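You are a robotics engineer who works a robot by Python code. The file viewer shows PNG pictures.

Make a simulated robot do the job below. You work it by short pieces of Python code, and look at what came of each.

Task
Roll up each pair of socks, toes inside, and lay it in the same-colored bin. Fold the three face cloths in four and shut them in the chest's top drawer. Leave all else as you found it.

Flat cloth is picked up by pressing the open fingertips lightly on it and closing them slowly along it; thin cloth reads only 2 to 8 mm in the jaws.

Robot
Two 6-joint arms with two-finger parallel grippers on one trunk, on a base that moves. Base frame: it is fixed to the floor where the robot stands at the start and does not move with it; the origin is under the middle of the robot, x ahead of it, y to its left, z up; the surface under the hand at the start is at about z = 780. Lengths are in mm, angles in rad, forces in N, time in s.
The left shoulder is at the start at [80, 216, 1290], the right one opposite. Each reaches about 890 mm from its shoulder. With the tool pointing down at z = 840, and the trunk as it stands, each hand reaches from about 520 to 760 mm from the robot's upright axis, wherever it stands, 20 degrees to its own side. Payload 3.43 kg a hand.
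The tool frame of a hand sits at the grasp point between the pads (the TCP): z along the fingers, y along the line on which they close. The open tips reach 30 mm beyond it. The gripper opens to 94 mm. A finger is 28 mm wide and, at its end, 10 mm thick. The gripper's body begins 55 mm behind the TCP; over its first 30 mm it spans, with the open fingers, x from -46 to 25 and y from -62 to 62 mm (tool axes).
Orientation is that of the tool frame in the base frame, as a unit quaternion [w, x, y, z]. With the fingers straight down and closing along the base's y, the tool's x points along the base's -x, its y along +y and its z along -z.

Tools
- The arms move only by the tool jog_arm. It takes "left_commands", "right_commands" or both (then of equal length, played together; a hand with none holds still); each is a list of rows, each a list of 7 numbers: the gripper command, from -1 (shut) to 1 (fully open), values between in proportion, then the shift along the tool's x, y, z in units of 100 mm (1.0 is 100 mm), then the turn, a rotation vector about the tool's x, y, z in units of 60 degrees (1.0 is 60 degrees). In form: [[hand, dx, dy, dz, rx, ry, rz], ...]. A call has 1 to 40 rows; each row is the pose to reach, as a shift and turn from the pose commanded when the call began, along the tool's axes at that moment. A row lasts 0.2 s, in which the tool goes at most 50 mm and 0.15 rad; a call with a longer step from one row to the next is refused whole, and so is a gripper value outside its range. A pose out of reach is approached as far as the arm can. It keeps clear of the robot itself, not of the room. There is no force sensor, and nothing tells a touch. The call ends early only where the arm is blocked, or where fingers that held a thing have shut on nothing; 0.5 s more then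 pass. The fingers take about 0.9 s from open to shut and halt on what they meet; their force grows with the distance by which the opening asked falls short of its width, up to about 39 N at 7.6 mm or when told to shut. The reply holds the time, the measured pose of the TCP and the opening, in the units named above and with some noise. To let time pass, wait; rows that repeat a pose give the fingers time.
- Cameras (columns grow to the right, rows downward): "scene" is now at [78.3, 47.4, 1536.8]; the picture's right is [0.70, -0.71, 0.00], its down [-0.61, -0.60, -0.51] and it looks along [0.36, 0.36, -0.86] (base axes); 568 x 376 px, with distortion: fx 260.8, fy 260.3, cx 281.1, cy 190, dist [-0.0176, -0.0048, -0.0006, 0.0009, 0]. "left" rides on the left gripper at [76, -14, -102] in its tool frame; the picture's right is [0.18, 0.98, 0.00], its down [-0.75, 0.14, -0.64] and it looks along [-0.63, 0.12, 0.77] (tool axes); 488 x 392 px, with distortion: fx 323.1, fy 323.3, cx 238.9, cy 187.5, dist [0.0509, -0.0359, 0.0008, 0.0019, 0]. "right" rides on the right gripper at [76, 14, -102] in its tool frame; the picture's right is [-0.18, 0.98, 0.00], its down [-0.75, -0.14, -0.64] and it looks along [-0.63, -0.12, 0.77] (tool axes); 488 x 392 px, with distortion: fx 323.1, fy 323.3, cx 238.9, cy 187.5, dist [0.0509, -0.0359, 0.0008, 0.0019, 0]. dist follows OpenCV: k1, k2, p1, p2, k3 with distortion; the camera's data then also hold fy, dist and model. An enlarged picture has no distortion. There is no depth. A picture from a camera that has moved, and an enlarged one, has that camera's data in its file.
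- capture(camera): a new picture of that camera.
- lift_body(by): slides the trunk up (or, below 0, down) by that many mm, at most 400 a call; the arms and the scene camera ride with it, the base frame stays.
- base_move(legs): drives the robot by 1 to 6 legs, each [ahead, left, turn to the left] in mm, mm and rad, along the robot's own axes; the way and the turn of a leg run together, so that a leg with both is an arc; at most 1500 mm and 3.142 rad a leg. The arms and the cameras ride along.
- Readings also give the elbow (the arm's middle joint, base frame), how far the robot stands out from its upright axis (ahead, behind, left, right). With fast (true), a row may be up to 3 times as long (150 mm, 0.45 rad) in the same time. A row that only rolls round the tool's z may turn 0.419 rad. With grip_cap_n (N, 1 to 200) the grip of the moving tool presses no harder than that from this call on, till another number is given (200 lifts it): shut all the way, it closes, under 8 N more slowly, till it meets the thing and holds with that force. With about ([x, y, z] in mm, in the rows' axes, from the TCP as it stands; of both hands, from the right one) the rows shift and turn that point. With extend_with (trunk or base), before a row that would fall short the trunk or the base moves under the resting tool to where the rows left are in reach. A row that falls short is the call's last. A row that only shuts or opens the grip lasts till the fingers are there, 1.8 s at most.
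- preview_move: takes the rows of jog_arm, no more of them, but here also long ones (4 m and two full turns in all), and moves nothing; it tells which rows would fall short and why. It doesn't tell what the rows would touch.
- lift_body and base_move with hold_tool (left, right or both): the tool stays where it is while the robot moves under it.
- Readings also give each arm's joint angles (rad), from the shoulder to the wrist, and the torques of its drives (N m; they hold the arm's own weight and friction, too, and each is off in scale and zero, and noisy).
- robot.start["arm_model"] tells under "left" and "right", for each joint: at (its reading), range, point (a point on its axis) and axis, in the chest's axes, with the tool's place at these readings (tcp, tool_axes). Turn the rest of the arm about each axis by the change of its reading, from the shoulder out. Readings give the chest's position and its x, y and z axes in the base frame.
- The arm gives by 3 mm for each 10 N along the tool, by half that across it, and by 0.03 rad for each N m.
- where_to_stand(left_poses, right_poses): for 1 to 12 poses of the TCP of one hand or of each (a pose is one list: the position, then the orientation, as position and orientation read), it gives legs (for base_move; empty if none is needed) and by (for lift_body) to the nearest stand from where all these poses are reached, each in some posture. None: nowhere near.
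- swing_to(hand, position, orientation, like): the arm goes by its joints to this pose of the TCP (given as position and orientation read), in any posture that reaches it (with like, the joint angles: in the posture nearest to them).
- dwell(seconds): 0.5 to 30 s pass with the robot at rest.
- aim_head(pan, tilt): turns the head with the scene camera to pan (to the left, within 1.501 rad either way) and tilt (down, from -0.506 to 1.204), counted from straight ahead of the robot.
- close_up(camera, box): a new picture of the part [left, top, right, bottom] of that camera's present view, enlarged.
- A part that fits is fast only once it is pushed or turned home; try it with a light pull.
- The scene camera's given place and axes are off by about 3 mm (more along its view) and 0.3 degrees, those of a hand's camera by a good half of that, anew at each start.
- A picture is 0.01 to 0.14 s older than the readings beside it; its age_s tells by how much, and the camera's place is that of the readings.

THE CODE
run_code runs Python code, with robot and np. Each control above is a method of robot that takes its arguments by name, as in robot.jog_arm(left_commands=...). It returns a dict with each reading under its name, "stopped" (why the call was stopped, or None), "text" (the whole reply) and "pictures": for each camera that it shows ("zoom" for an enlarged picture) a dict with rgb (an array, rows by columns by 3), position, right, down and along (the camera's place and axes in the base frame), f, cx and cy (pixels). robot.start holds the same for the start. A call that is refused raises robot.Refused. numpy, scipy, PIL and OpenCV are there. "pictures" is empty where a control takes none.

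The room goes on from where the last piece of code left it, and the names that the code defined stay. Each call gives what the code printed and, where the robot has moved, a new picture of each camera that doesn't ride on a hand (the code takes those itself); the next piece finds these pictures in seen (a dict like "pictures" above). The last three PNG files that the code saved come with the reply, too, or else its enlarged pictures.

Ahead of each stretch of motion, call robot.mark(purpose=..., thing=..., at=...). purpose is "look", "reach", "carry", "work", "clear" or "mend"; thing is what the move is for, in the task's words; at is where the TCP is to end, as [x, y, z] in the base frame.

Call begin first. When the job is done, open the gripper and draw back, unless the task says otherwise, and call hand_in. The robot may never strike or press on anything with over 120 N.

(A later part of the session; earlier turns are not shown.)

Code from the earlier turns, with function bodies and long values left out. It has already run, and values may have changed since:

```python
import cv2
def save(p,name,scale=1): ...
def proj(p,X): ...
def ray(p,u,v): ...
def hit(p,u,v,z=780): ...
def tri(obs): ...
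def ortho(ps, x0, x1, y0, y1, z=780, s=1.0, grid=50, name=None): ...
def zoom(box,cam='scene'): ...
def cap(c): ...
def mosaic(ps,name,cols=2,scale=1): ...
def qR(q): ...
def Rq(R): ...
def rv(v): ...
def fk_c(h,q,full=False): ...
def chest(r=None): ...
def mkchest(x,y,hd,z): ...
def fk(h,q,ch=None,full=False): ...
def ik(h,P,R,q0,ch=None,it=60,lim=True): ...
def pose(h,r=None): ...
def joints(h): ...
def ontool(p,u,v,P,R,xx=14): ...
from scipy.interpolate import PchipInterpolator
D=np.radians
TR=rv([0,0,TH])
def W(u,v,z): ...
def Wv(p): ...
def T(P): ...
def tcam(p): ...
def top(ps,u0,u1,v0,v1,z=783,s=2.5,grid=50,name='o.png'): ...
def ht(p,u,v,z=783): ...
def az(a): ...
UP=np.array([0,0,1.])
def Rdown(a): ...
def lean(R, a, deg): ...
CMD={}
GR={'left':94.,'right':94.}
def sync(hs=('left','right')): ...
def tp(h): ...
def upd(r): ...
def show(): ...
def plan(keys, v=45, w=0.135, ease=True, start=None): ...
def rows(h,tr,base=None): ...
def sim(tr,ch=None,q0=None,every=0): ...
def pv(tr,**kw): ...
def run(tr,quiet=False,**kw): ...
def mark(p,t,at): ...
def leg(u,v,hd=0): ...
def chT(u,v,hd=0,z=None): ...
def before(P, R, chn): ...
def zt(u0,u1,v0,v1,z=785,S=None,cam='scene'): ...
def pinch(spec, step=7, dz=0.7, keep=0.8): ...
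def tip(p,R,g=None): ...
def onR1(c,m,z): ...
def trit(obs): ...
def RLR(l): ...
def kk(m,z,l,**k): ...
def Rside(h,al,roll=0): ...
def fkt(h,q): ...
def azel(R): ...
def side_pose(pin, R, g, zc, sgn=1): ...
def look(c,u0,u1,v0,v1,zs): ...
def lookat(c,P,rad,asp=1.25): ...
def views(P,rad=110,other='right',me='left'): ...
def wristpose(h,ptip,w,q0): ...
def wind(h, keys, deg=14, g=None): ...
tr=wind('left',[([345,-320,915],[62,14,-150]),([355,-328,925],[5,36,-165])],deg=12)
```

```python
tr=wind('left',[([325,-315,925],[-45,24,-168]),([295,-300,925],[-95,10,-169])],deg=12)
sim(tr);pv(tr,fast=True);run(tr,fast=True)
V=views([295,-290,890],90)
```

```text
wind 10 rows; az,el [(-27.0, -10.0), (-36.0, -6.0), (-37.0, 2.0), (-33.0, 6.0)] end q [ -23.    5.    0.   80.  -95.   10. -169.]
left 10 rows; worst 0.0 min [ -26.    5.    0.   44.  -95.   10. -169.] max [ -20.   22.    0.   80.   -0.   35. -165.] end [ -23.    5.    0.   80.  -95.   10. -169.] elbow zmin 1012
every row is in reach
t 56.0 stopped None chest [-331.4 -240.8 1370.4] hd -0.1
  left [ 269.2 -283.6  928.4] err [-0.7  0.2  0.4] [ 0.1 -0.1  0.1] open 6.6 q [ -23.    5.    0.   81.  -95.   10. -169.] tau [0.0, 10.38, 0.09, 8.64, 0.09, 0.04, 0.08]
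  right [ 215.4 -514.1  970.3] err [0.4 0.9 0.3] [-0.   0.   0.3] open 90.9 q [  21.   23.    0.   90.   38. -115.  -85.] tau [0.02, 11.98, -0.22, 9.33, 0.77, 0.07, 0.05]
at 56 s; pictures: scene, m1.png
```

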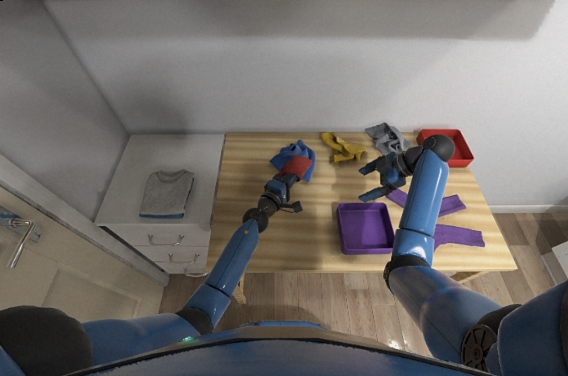

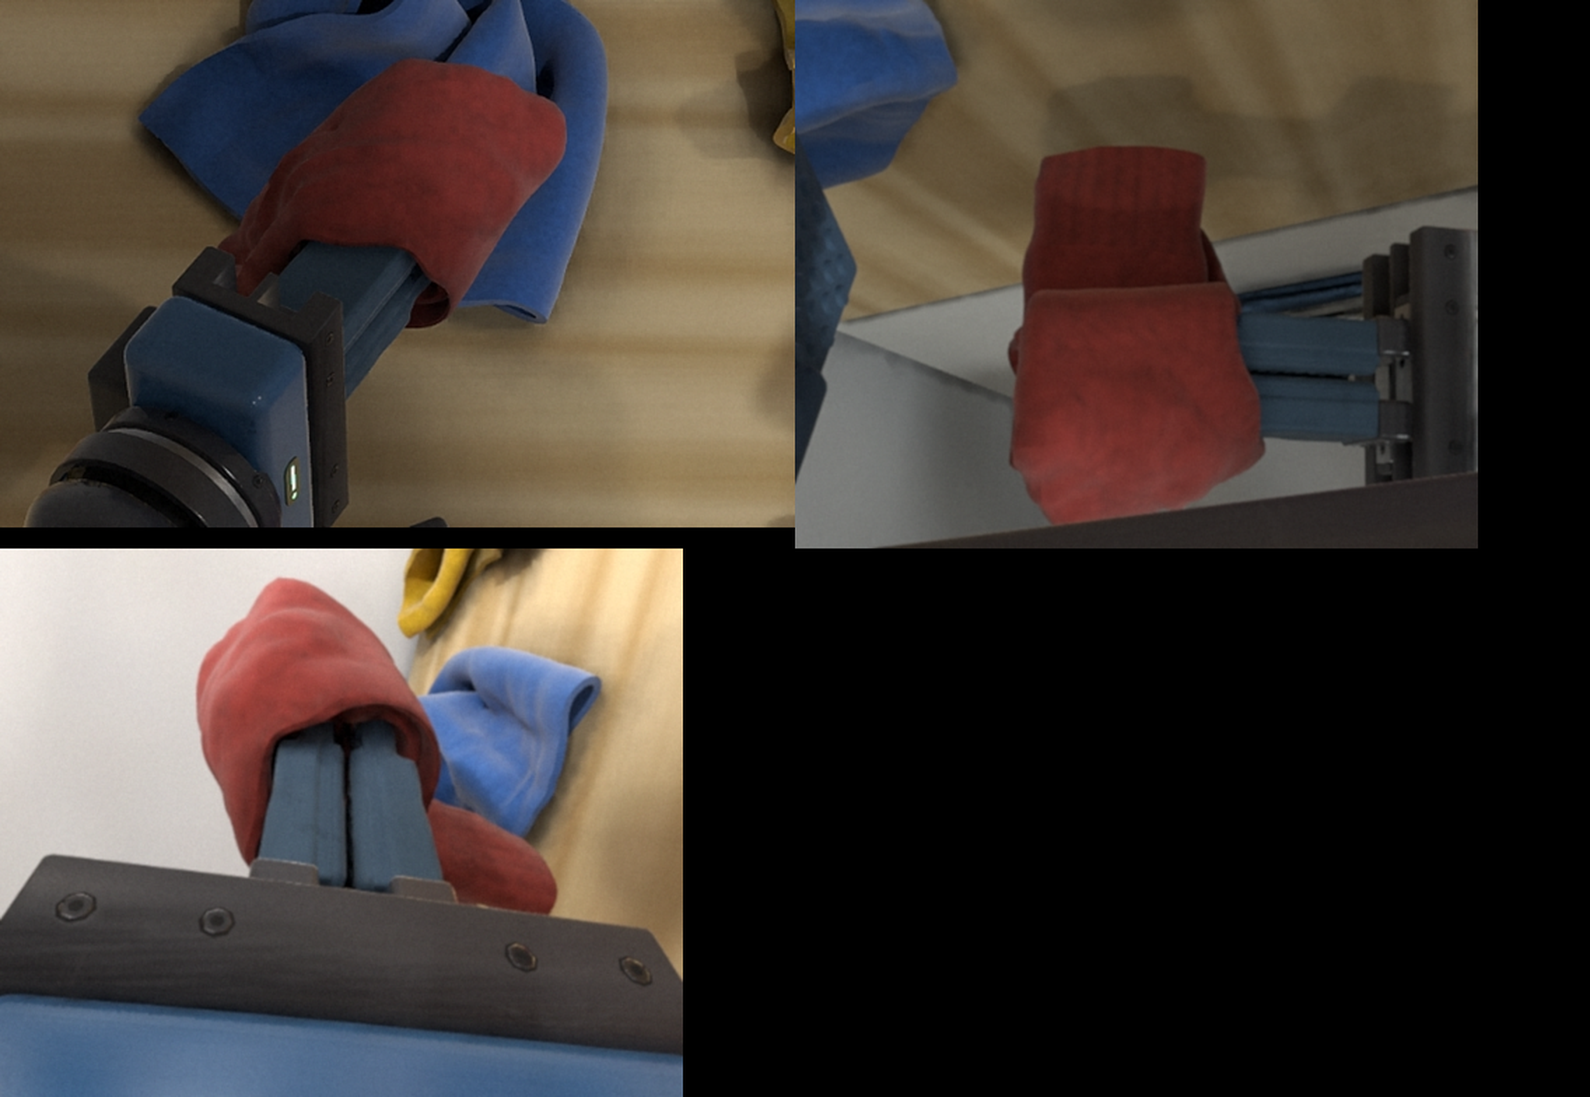

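```python
tr=wind('left',[([268,-305,905],[-160,5,-169])],deg=6)
PAe,RAe,_=tr['left'][-1];tipA=PAe+30*RAe[:,2];ha,ta=azel(RAe);print(ha,ta,tipA)
RB=lean(Rdown(ha),ha,4)
ctr=tipA+16*RAe[:,2]
trB=plan([{'right':([235,-420,985],lean(Rdown(-55),40,22),90)},{'right':(ctr-RB[:,2]*68,lean(Rdown(ha),ha,10),90)}],v=25,w=.12)
n=max(len(tr['left']),len(trB['right']))
def pad(l,n,front=False): return ([l[0]]*(n-len(l))+l) if front else l+[l[-1]]*(n-len(l))
tr={'left':pad(tr['left'],n),'right':pad(trB['right'],n)}
sim(tr,every=3);pv(tr);
```

```text
wind 12 rows; az,el [(-33.0, 6.0), (-32.0, 8.0), (-31.0, 9.0), (-30.0, 10.0)] end q [ -27.    1.    0.   84. -160.    5. -169.]
-29.0 10.0 [ 268. -305.  905.]
left 0 [ 268.7 -284.1  927.3] [ -23.    4.    0.   81.  -98.   10. -169.] 0.0 elbow [-191.   -51.  1012.2]
left 3 [ 261.2 -285.9  922.7] [ -24.    3.    0.   82. -116.    8. -169.] 0.0 elbow [-197.4  -49.6 1011.1]
left 6 [ 253.6 -287.8  917.9] [ -25.    3.    0.   83. -133.    7. -169.] 0.0 elbow [-203.4  -48.3 1010.2]
left 9 [ 246.  -289.6  912.7] [ -27.    2.    0.   84. -151.    6. -169.] 0.0 elbow [-208.8  -47.  1009.4]
left 12 [ 242.2 -290.5  910.1] [ -27.    1.    0.   84. -160.    5. -169.] 0.0 elbow [-211.3  -46.3 1009.1]
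left 14 rows; worst 0.0 min [ -27.    1.    0.   81. -160.    5. -169.] max [ -23.    4.    0.   84.  -98.   10. -169.] end [ -27.    1.    0.   84. -160.    5. -169.] elbow zmin 1009
right 0 [ 215.1 -511.7  972.3] [  20.   22.    0.   92.   37. -115.  -88.] 0.0 elbow [ -92.2 -516.4 1048.7]
right 3 [ 219.8 -482.7  981.5] [  14.   20.    0.   99.   29. -114. -101.] 0.0 elbow [ -97.2 -495.6 1043.1]
right 6 [ 229.4 -442.   984.7] [   6.   18.    0.  104.   19. -109. -115.] 0.0 elbow [-105.8 -471.9 1037.2]
right 9 [ 244.2 -391.7  983.2] [  -5.   20.    0.  102.    8. -108. -125.] 0.0 elbow [ -91.6 -444.4 1043.7]
right 12 [ 272.3 -323.   972.5] [ -16.   29.    0.   86.   -6. -107. -134.] 0.0 elbow [ -51.1 -397.9 1072.5]
right 14 rows; worst 0.0 min [ -18.   17.    0.   82.   -8. -115. -135.] max [  20.   31.    0.  105.   37. -106.  -88.] end [ -18.   31.    0.   82.   -8. -107. -135.] elbow zmin 1035
every row is in reach
at 60 s; pictures: scene
```

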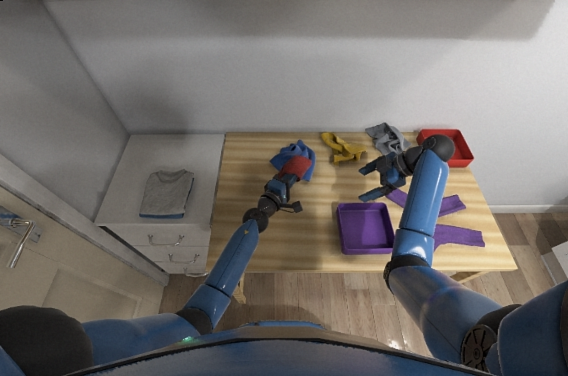

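```python
trB=plan([{'right':([235,-420,992],lean(Rdown(-55),40,22),92)},{'right':(ctr-RB[:,2]*78,lean(Rdown(ha),ha,10),92)}],v=25,w=.12)
n=max(len(tr['left']),len(trB['right']))
tr={'left':pad(tr['left'],n),'right':pad(trB['right'],n)}
mark('reach','roll of red socks',ctr)
run(tr)
V=views(tipA,90)
```

```text
t 63.3 stopped None chest [-331.6 -241.1 1370.4] hd -0.2
  left [ 241.4 -290.2  910.5] err [-0.9  0.3  0.4] [ 0.   0.1 -0.1] open 6.2 q [ -27.    1.    0.   84. -158.    5. -171.] tau [-0.08, 9.97, 0.09, 8.54, -0.02, -1.02, 0.09]
  right [ 276.7 -308.8  979.7] err [-0.3  1.3 -0.4] [ 0.  -0.1  0.1] open 90.9 q [ -19.   31.    0.   84.   -8. -108. -136.] tau [-0.29, 14.19, 0.07, 9.84, -0.35, 0.2, 0.0]
at 64 s; pictures: scene, m1.png
```

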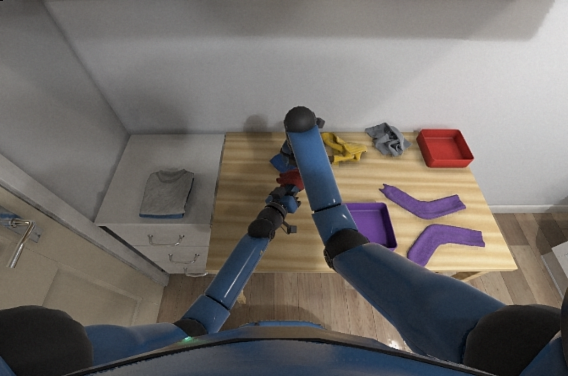

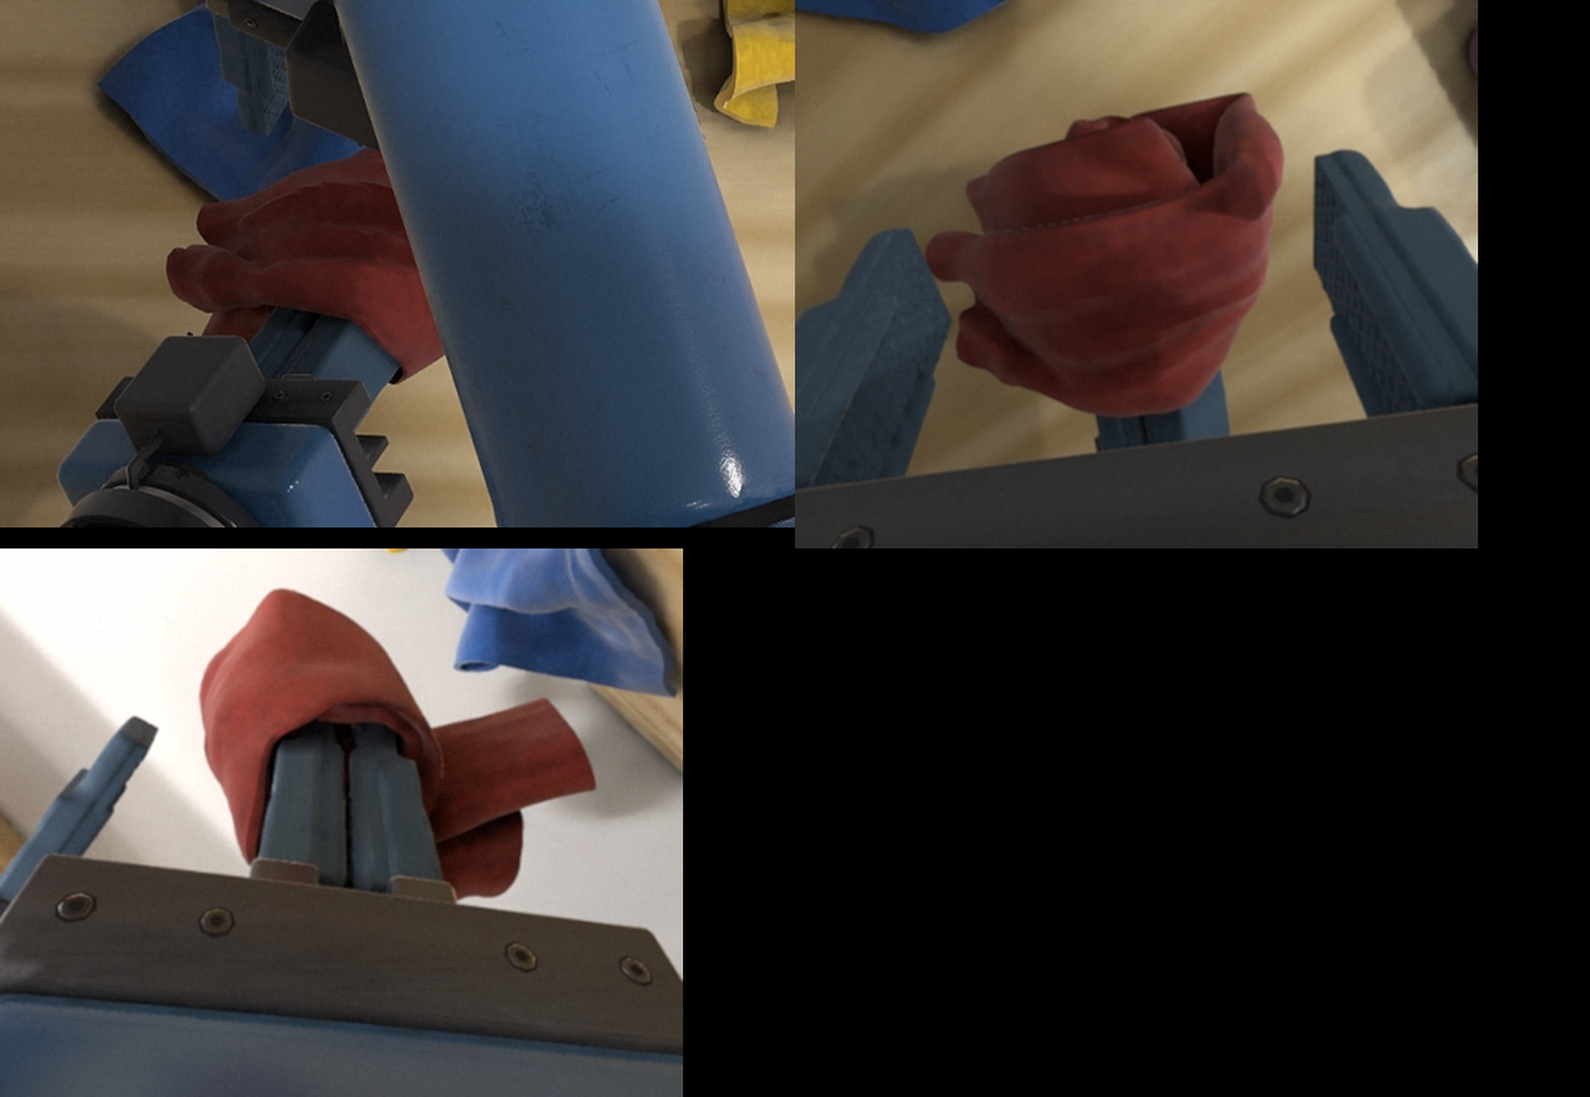

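```python
def draw(p,pts,name=None,col=(0,255,0),scale=1,im=None):
    im=(p['rgb'].copy() if im is None else im)
    for P in pts:
        u,v=proj(p,Wv(P))[0];cv2.circle(im,(int(round(u)),int(round(v))),2,col,-1)
    if name:save(im,name,scale)
    return im
a=RAe[:,2];yl=np.cross(UP,az(ha))
ims=[]
for p in V:
    im=draw(p,[tipA+a*k for k in(-30,-20,-10)],col=(0,255,255));im=draw(p,[tipA],col=(255,255,0),im=im);im=draw(p,[tipA+a*k for k in(10,20,30,40)],im=im)
    im=draw(p,[tipA+a*15+yl*k for k in(-45,-30,30,45)],col=(255,0,255),im=im);ims.append(im)
mosaic(ims,'m1.png',2,1.4)
```

```text
at 64 s; pictures: m1.png
```

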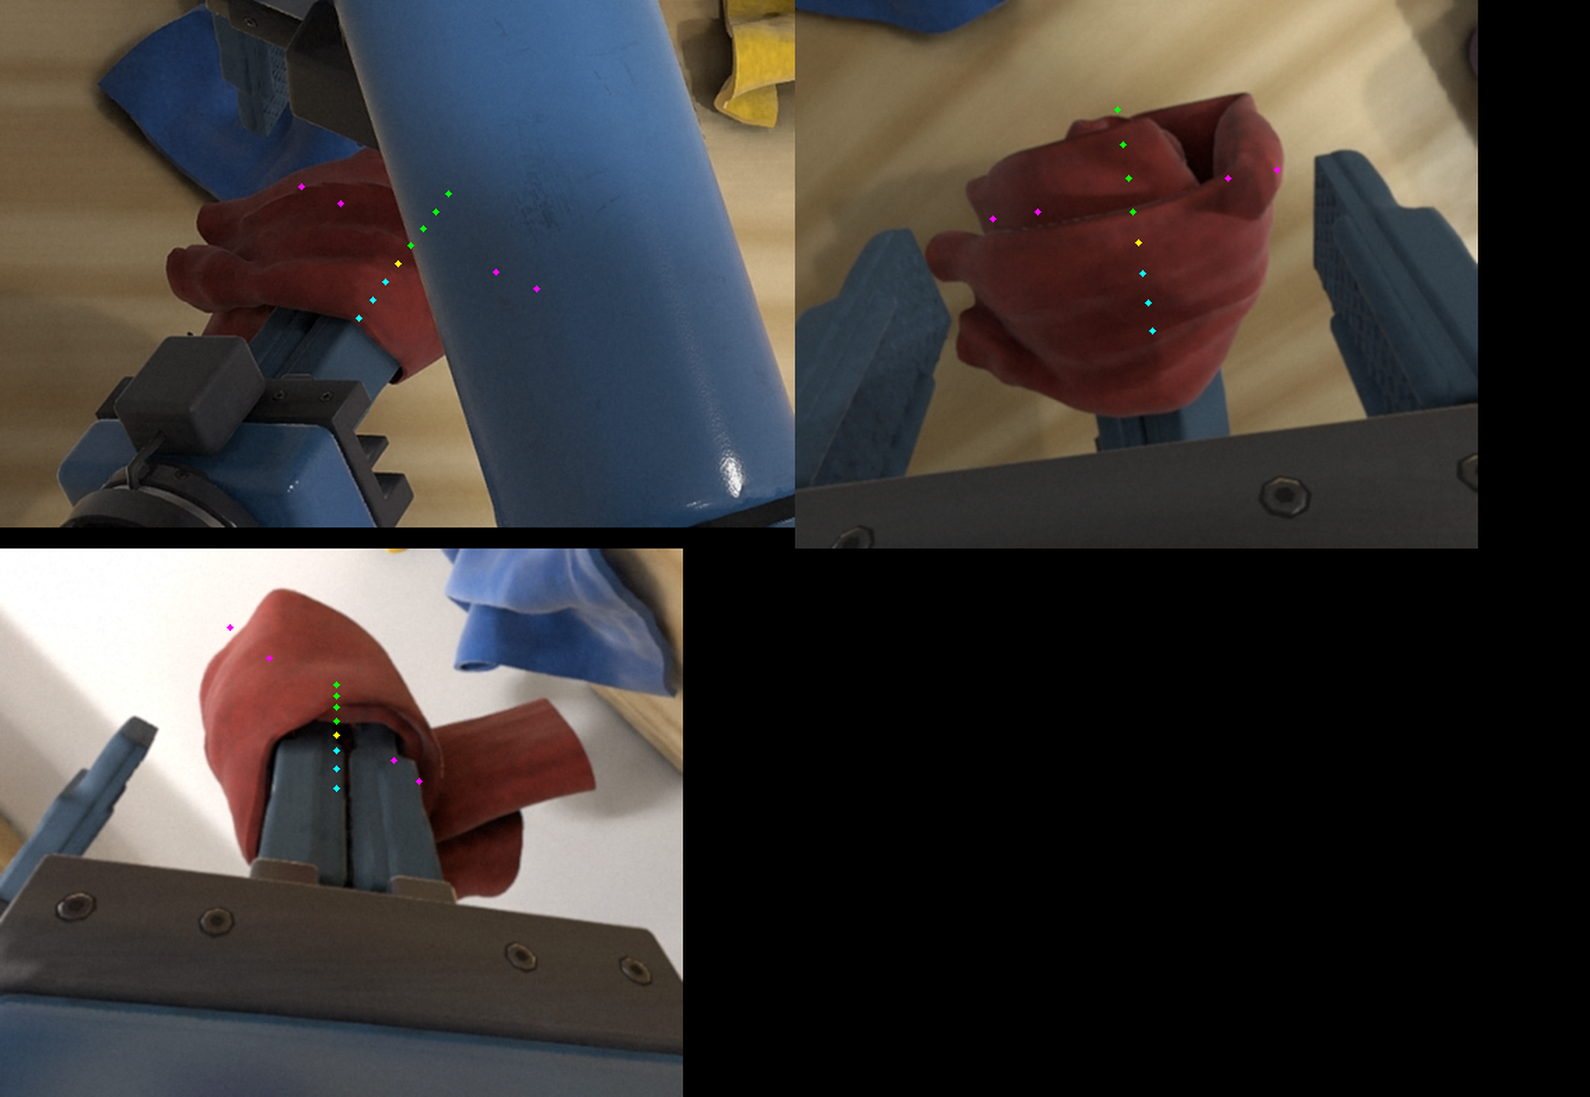

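```python
ctr=tipA+17*RAe[:,2];RB=Rdown(ha)
tr=plan([{'right':(ctr+UP*6,RB,92)}],v=25);sim(tr);run(tr,quiet=True)
P,R=CMD['right']
run({'right':[(P,R,0)]*3},grip_cap_n=6)
V=views(tipA,90)
```

```text
right 4 rows; worst 0.0 min [ -18.   32.    0.   66.   -6. -107. -136.] max [ -15.   34.    0.   81.   -0. -100. -135.] end [ -15.   34.    0.   66.   -0. -100. -136.] elbow zmin 1082
t 68.8 stopped None chest [-331.4 -240.7 1370.4] hd -0.1
  left [ 240.7 -291.3  910.3] err [-1.5 -0.8  0.2] [-0.1  0.2 -0.4] open 6.2 q [ -28.    1.    0.   84. -157.    6. -172.] tau [1.72, 10.19, 0.01, 8.71, -0.04, -1.35, 0.08]
  right [ 282.2 -311.9  908.5] err [-0.4  1.3  0.4] [-0.  -0.   0.1] open 47.2 q [ -15.   34.    0.   66.    0. -101. -136.] tau [1.52, 13.84, -0.17, 8.98, -0.54, -0.42, 0.02]
at 69 s; pictures: scene, m1.png
```

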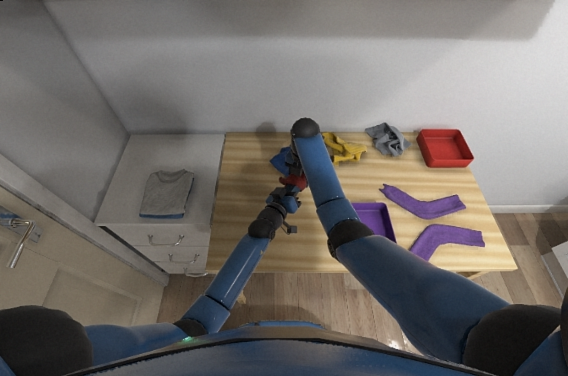

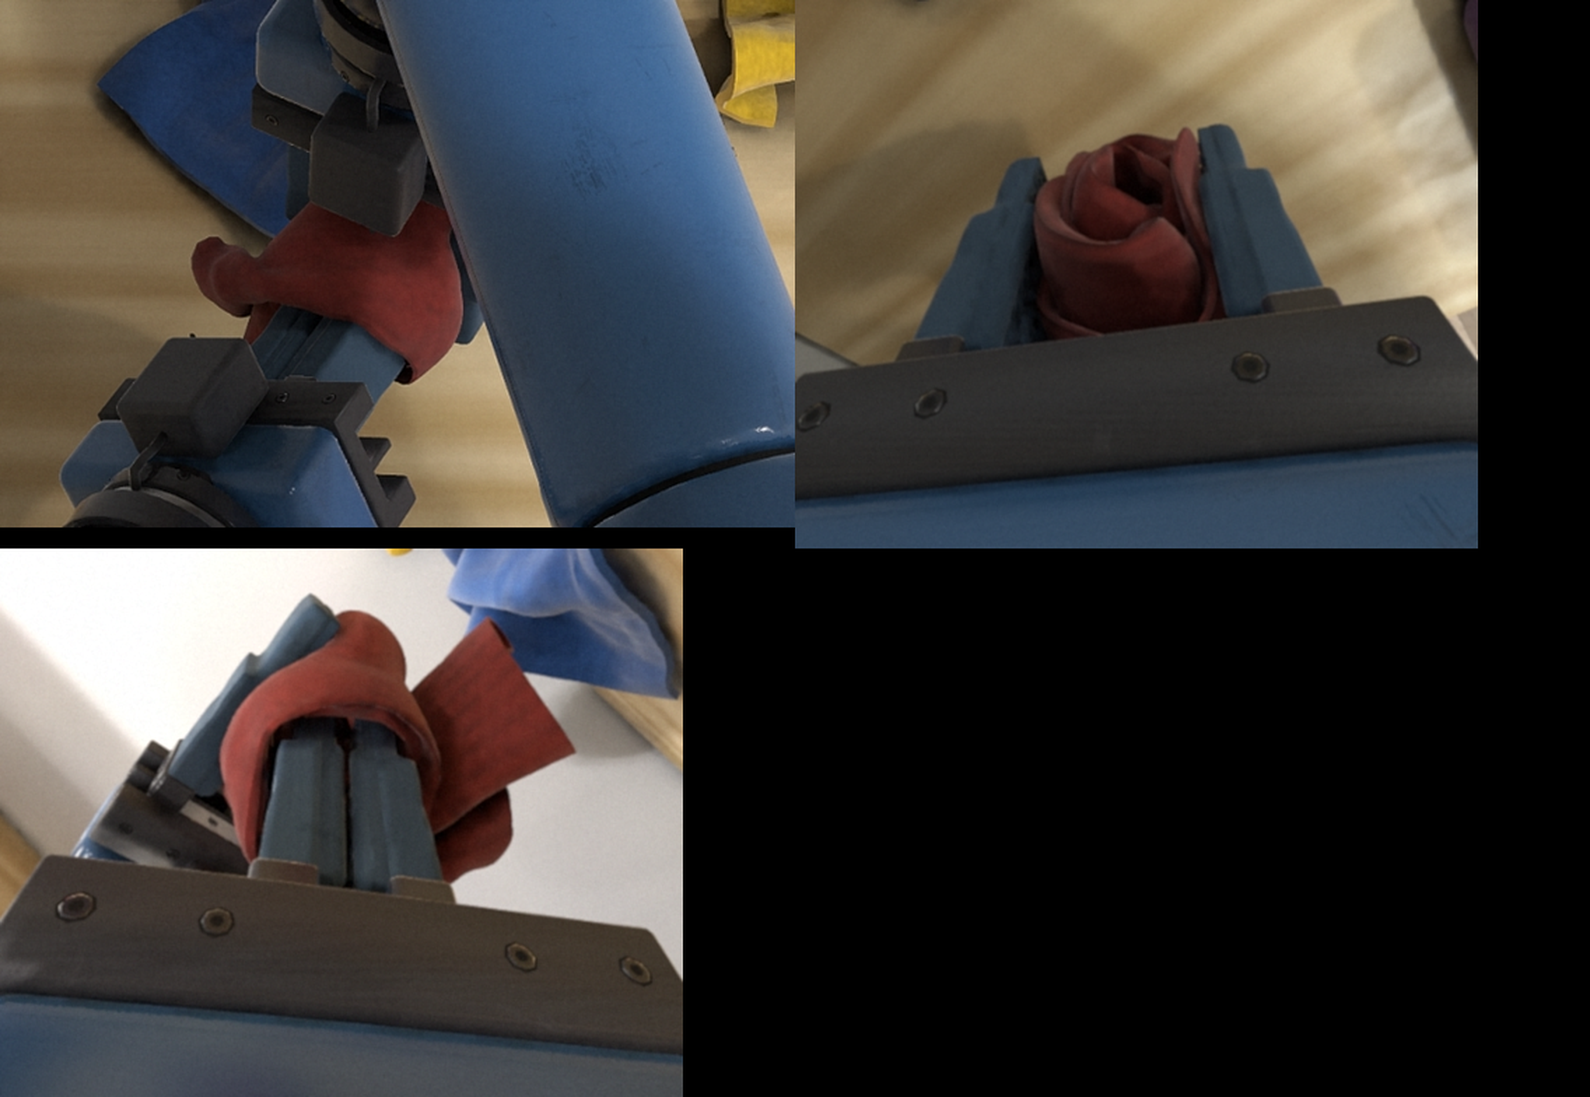

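```python
P,R=CMD['left'];Pb,Rb=CMD['right']
mark('clear','roll of red socks',P-R[:,2]*70)
trl=[(P,R,14),(P,R,14)]+[(P-R[:,2]*d,R,14) for d in(3,7,11,15)]
run({'left':trl})
V=views(tipA,90)
```

```text
t 71.8 stopped None chest [-331.5 -240.6 1370.4] hd -0.1
  left [ 228.4 -283.1  912.6] err [-1.   0.2  0. ] [-0.   0.2  0.1] open 14.0 q [ -28.   -1.    0.   87. -164.    6. -165.] tau [0.07, 9.12, 0.07, 8.64, -0.02, -1.14, 0.1]
  right [ 282.4 -312.5  908.5] err [-0.2  0.7  0.4] [-0.1  0.1 -0.1] open 35.5 q [ -15.   34.    0.   66.    0. -101. -136.] tau [0.73, 15.15, -0.13, 9.76, -0.13, -0.14, -0.03]
at 72 s; pictures: scene, m1.png
```

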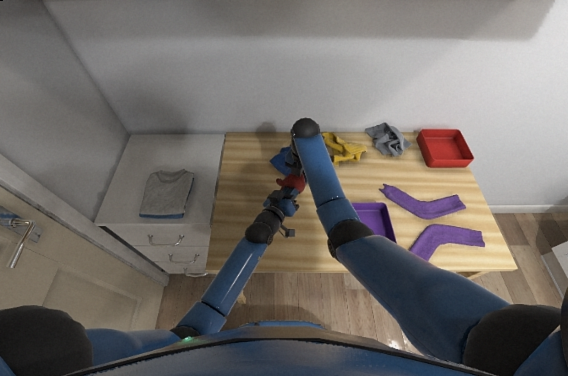

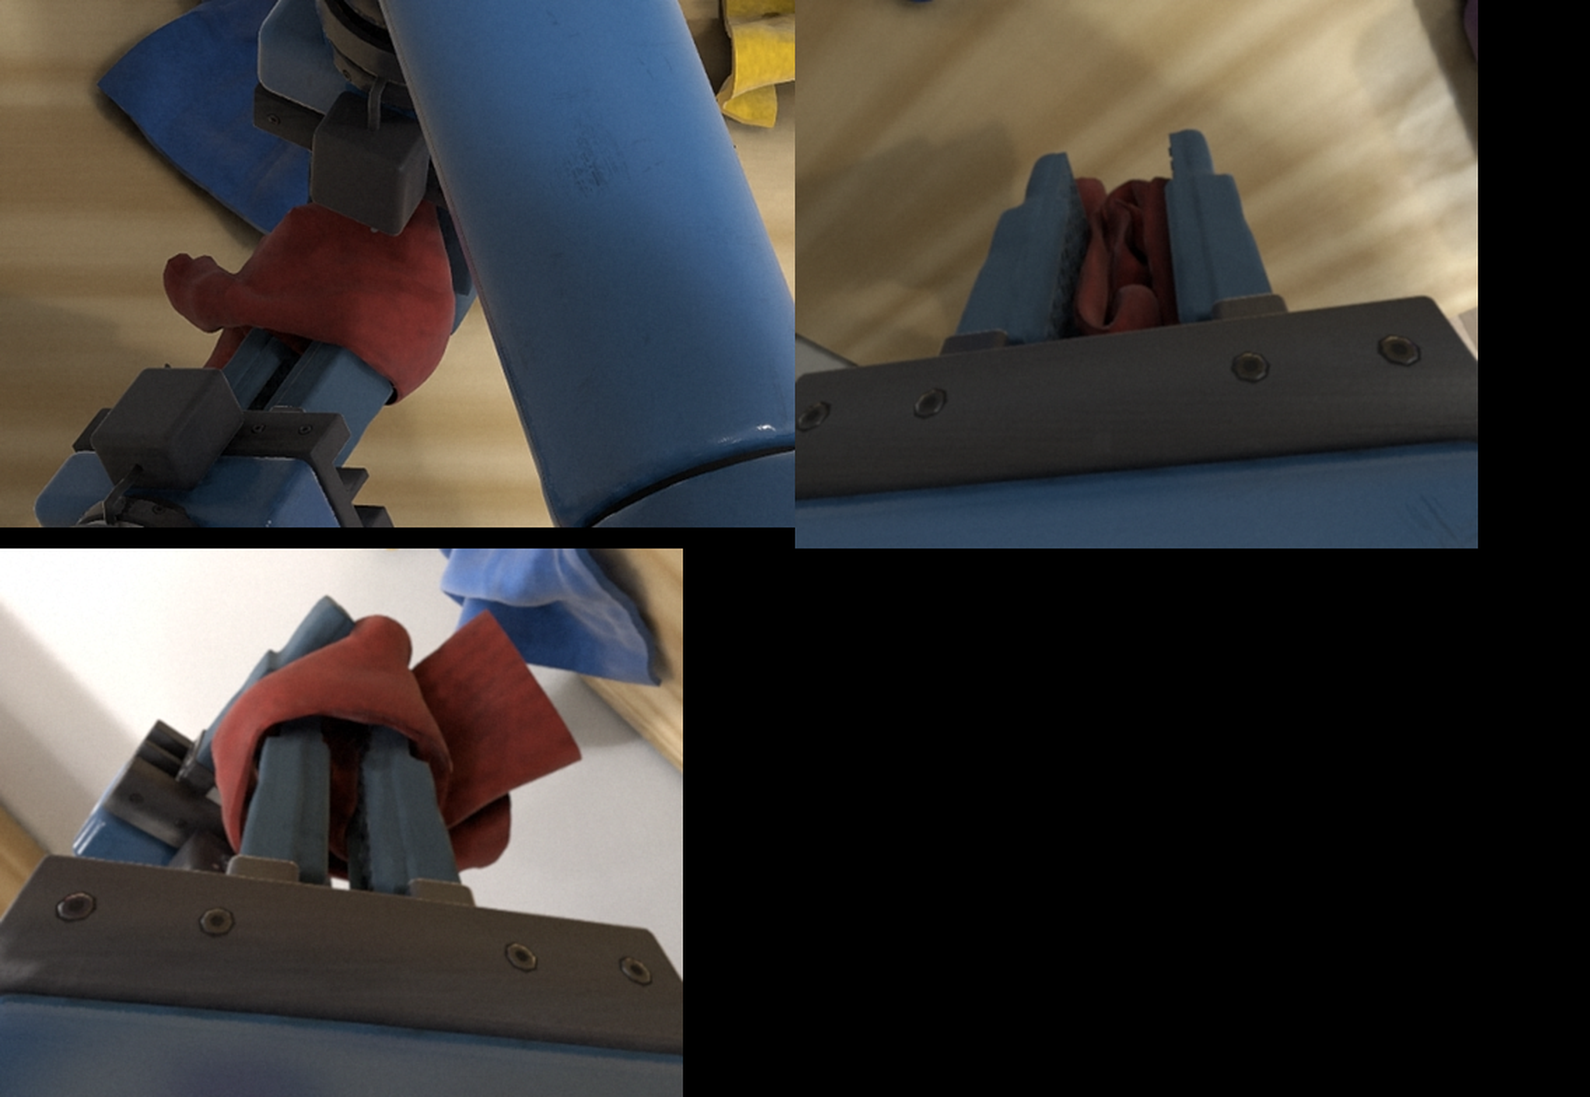

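```python
r=upd(robot.capture(camera='right'));show();print(r['text'])
```

```text
t 71.8 stopped None chest [-331.5 -240.6 1370.4] hd -0.1
  left [ 228.4 -283.1  912.6] err [-1.   0.2  0. ] [-0.   0.2  0.1] open 14.0 q [ -28.   -1.    0.   87. -164.    6. -165.] tau [0.07, 9.12, 0.07, 8.64, -0.02, -1.14, 0.1]
  right [ 282.4 -312.5  908.5] err [-0.2  0.7  0.4] [-0.1  0.1 -0.1] open 35.5 q [ -15.   34.    0.   66.    0. -101. -136.] tau [0.73, 15.15, -0.13, 9.76, -0.13, -0.14, -0.03]
taken
at 74 s; pictures: none, as the robot has not moved
```

```python
V=views(tipA,70)
```

```text
at 74 s; pictures: m1.png
```

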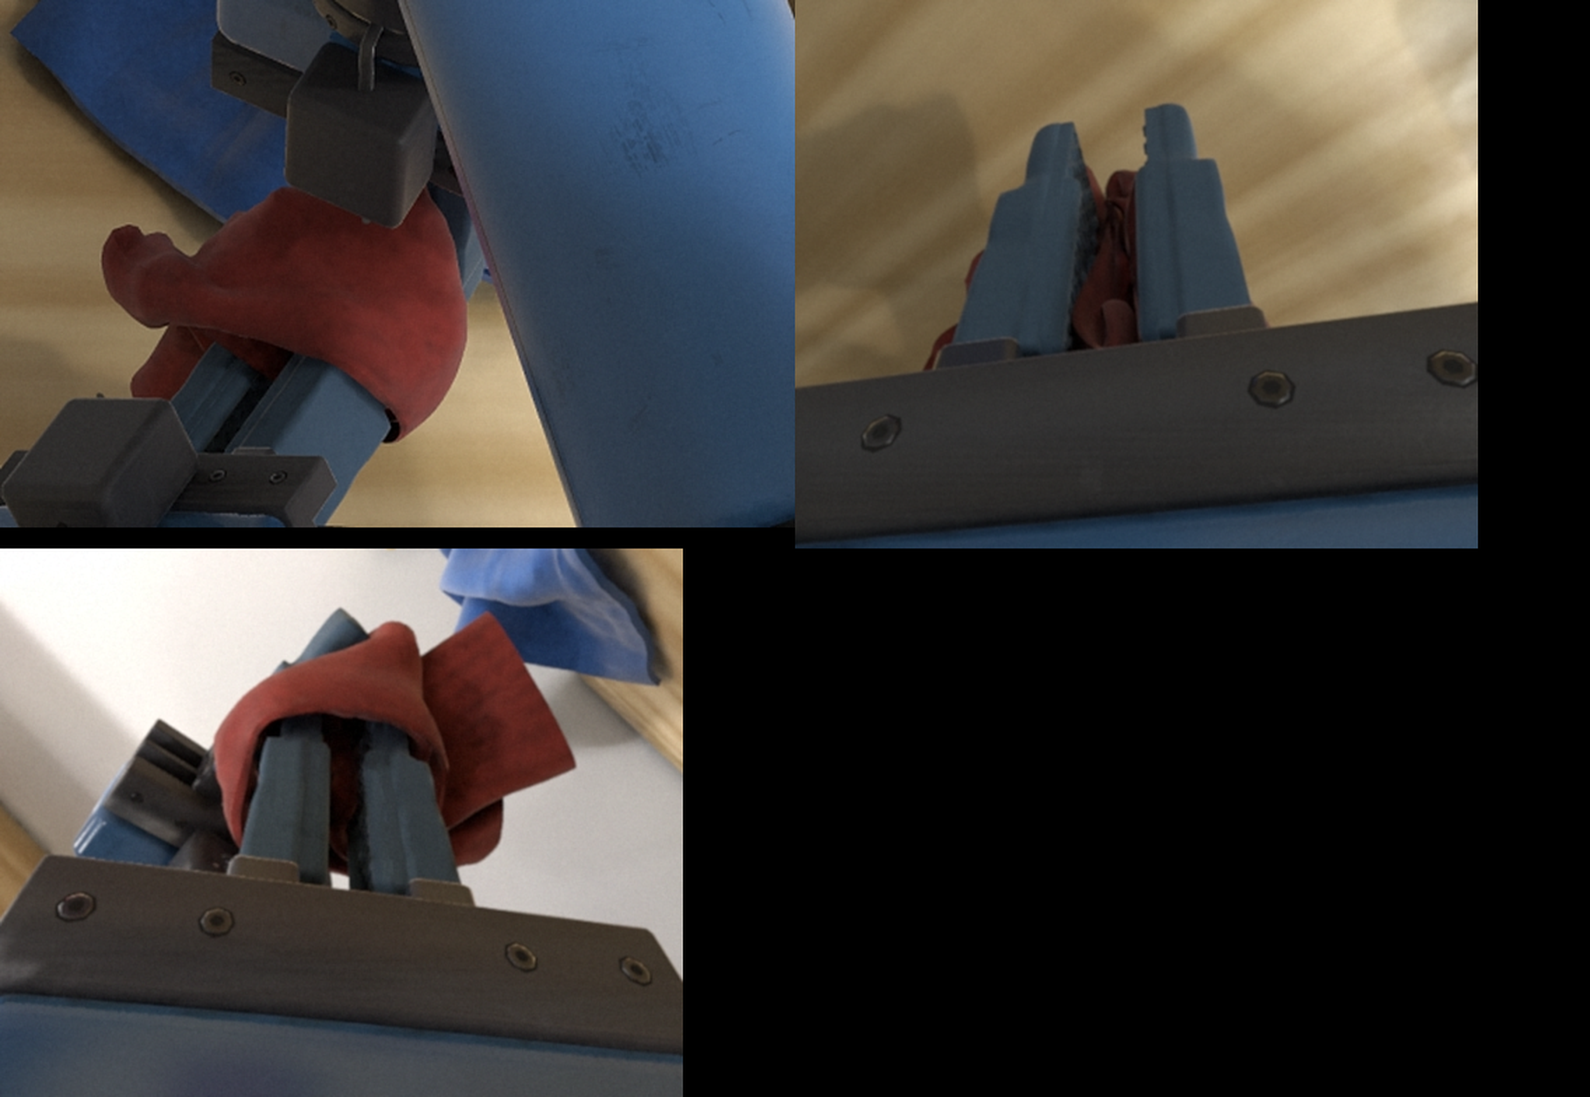

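```python
Pb,Rb=CMD['right']
run({'right':[(Pb,Rb,0)]*2},grip_cap_n=25)
P,R=CMD['left']
run({'left':[(P-R[:,2]*d,R,14) for d in(3,6,9,12)]})
V=views(tipA,70)
```

```text
t 74.9 stopped None chest [-331.5 -240.7 1370.4] hd -0.1
  left [ 228.2 -282.5  912.3] err [-1.2  0.7 -0.3] [-0.1  0.2  0.2] open 13.7 q [ -28.   -1.    0.   87. -164.    6. -164.] tau [-0.64, 9.33, 0.01, 8.98, 0.1, -1.11, 0.05]
  right [ 281.7 -312.7  908. ] err [-0.9  0.5 -0.1] [ 0.  -0.3  0.3] open 12.5 q [ -15.   34.    0.   67.   -0. -100. -136.] tau [-1.37, 14.95, -0.03, 9.2, 0.22, -0.1, 0.06]
t 76.1 stopped None chest [-331.5 -240.7 1370.4] hd -0.1
  left [ 219.1 -277.1  914.9] err [0.  0.4 0.3] [-0.   0.1  0.1] open 14.4 q [ -27.   -3.    0.   90. -165.    6. -164.] tau [-0.7, 7.54, 0.04, 8.26, -0.06, -1.15, 0.12]
  right [ 281.7 -312.4  908.5] err [-0.9  0.8  0.4] [ 0.  -0.3  0.3] open 12.1 q [ -15.   34.    0.   67.   -0. -101. -136.] tau [0.44, 15.36, -0.1, 9.8, -0.2, 0.09, 0.04]
at 76 s; pictures: scene, m1.png
```

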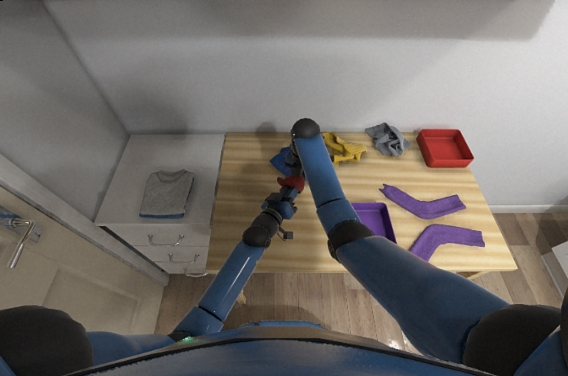

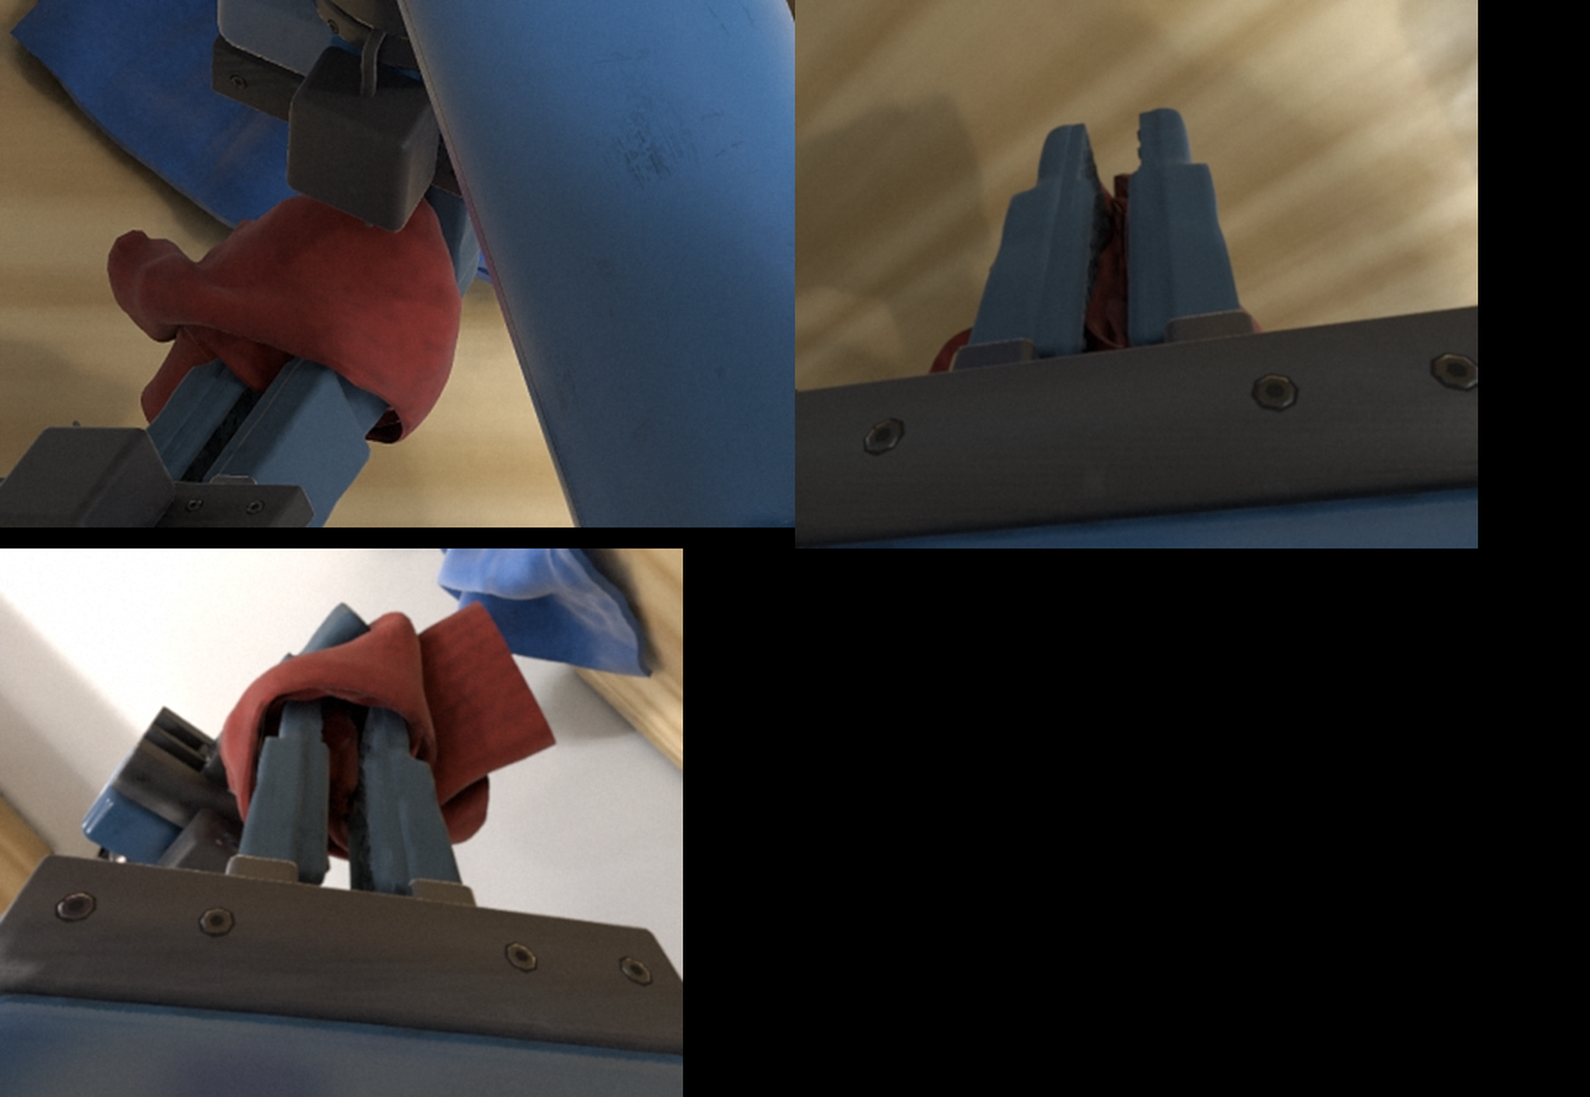

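```python
P,R=CMD['left'];t0=P+30*R[:,2]
tr=wind('left',[(t0-R[:,2]*55,[-155,14,-168])],deg=4)
sim(tr);run(tr)
V=views(tipA,70)
```

```text
wind 7 rows; az,el [(-30.0, 10.0), (-30.0, 11.0), (-31.0, 13.0)] end q [ -25.  -12.    0.  102. -155.   14. -168.]
left 7 rows; worst 0.0 min [ -27.  -12.    0.   91. -162.    7. -168.] max [ -25.   -4.    0.  102. -155.   14. -166.] end [ -25.  -12.    0.  102. -155.   14. -168.] elbow zmin 1006
t 77.9 stopped None chest [-331.6 -240.5 1370.4] hd -0.1
  left [ 171.7 -249.3  925.4] err [-0.9  0.8 -0. ] [ 0.1 -0.2  0.1] open 14.4 q [ -25.  -12.    0.  102. -156.   14. -167.] tau [-0.48, 5.32, -0.03, 8.78, 0.02, -1.07, 0.13]
  right [ 281.8 -312.3  908.2] err [-0.8  0.9  0.1] [ 0.  -0.3  0.3] open 12.1 q [ -15.   34.    0.   67.   -0. -100. -136.] tau [-0.08, 14.6, -0.06, 9.84, -0.08, -0.04, 0.06]
at 78 s; pictures: scene, m1.png
```

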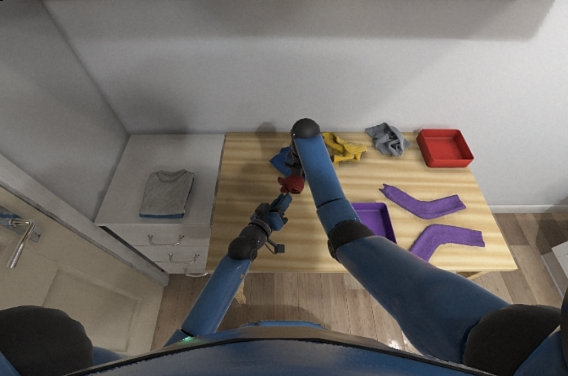

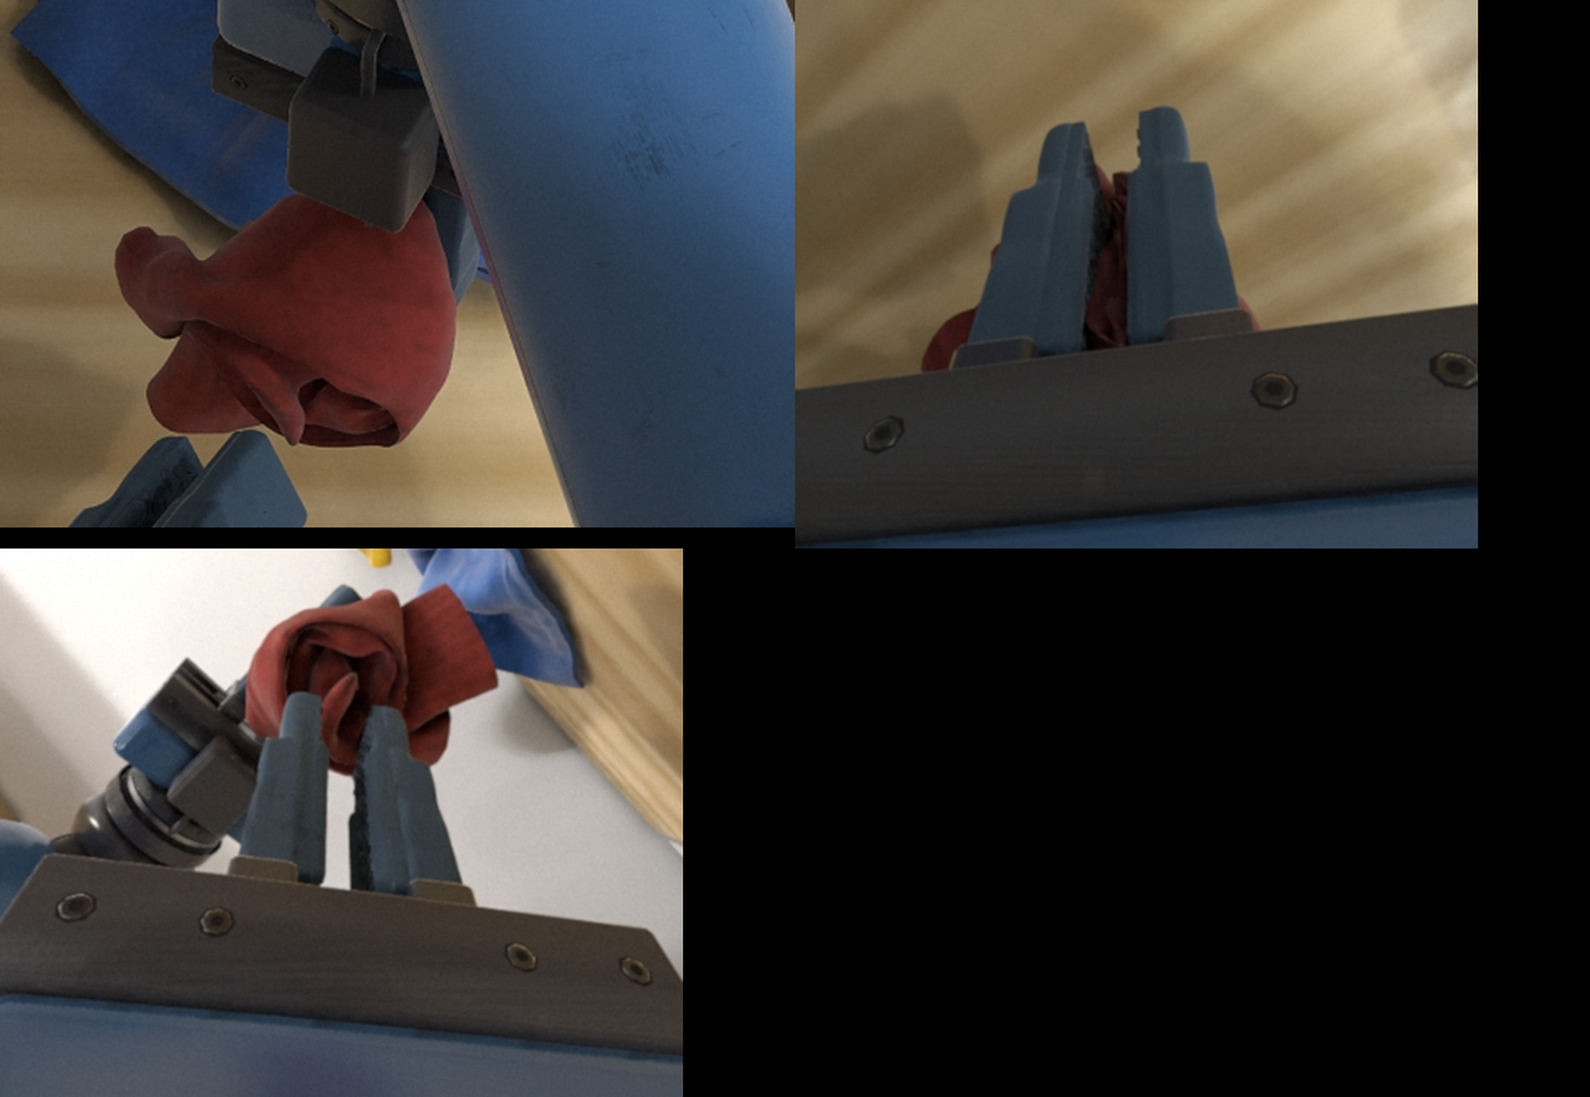

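```python
S=cap('scene')
Zb1=zoom([408,120,484,176]);Zp=zoom([370,175,520,275]);Zb2=zoom([325,195,405,262])
mosaic([Zb1,Zb2],'m1.png',2,1.3)
top([S,Zp],-40,400,-1040,-560,s=2.3);
```

```text
at 78 s; pictures: m1.png, o.png
```

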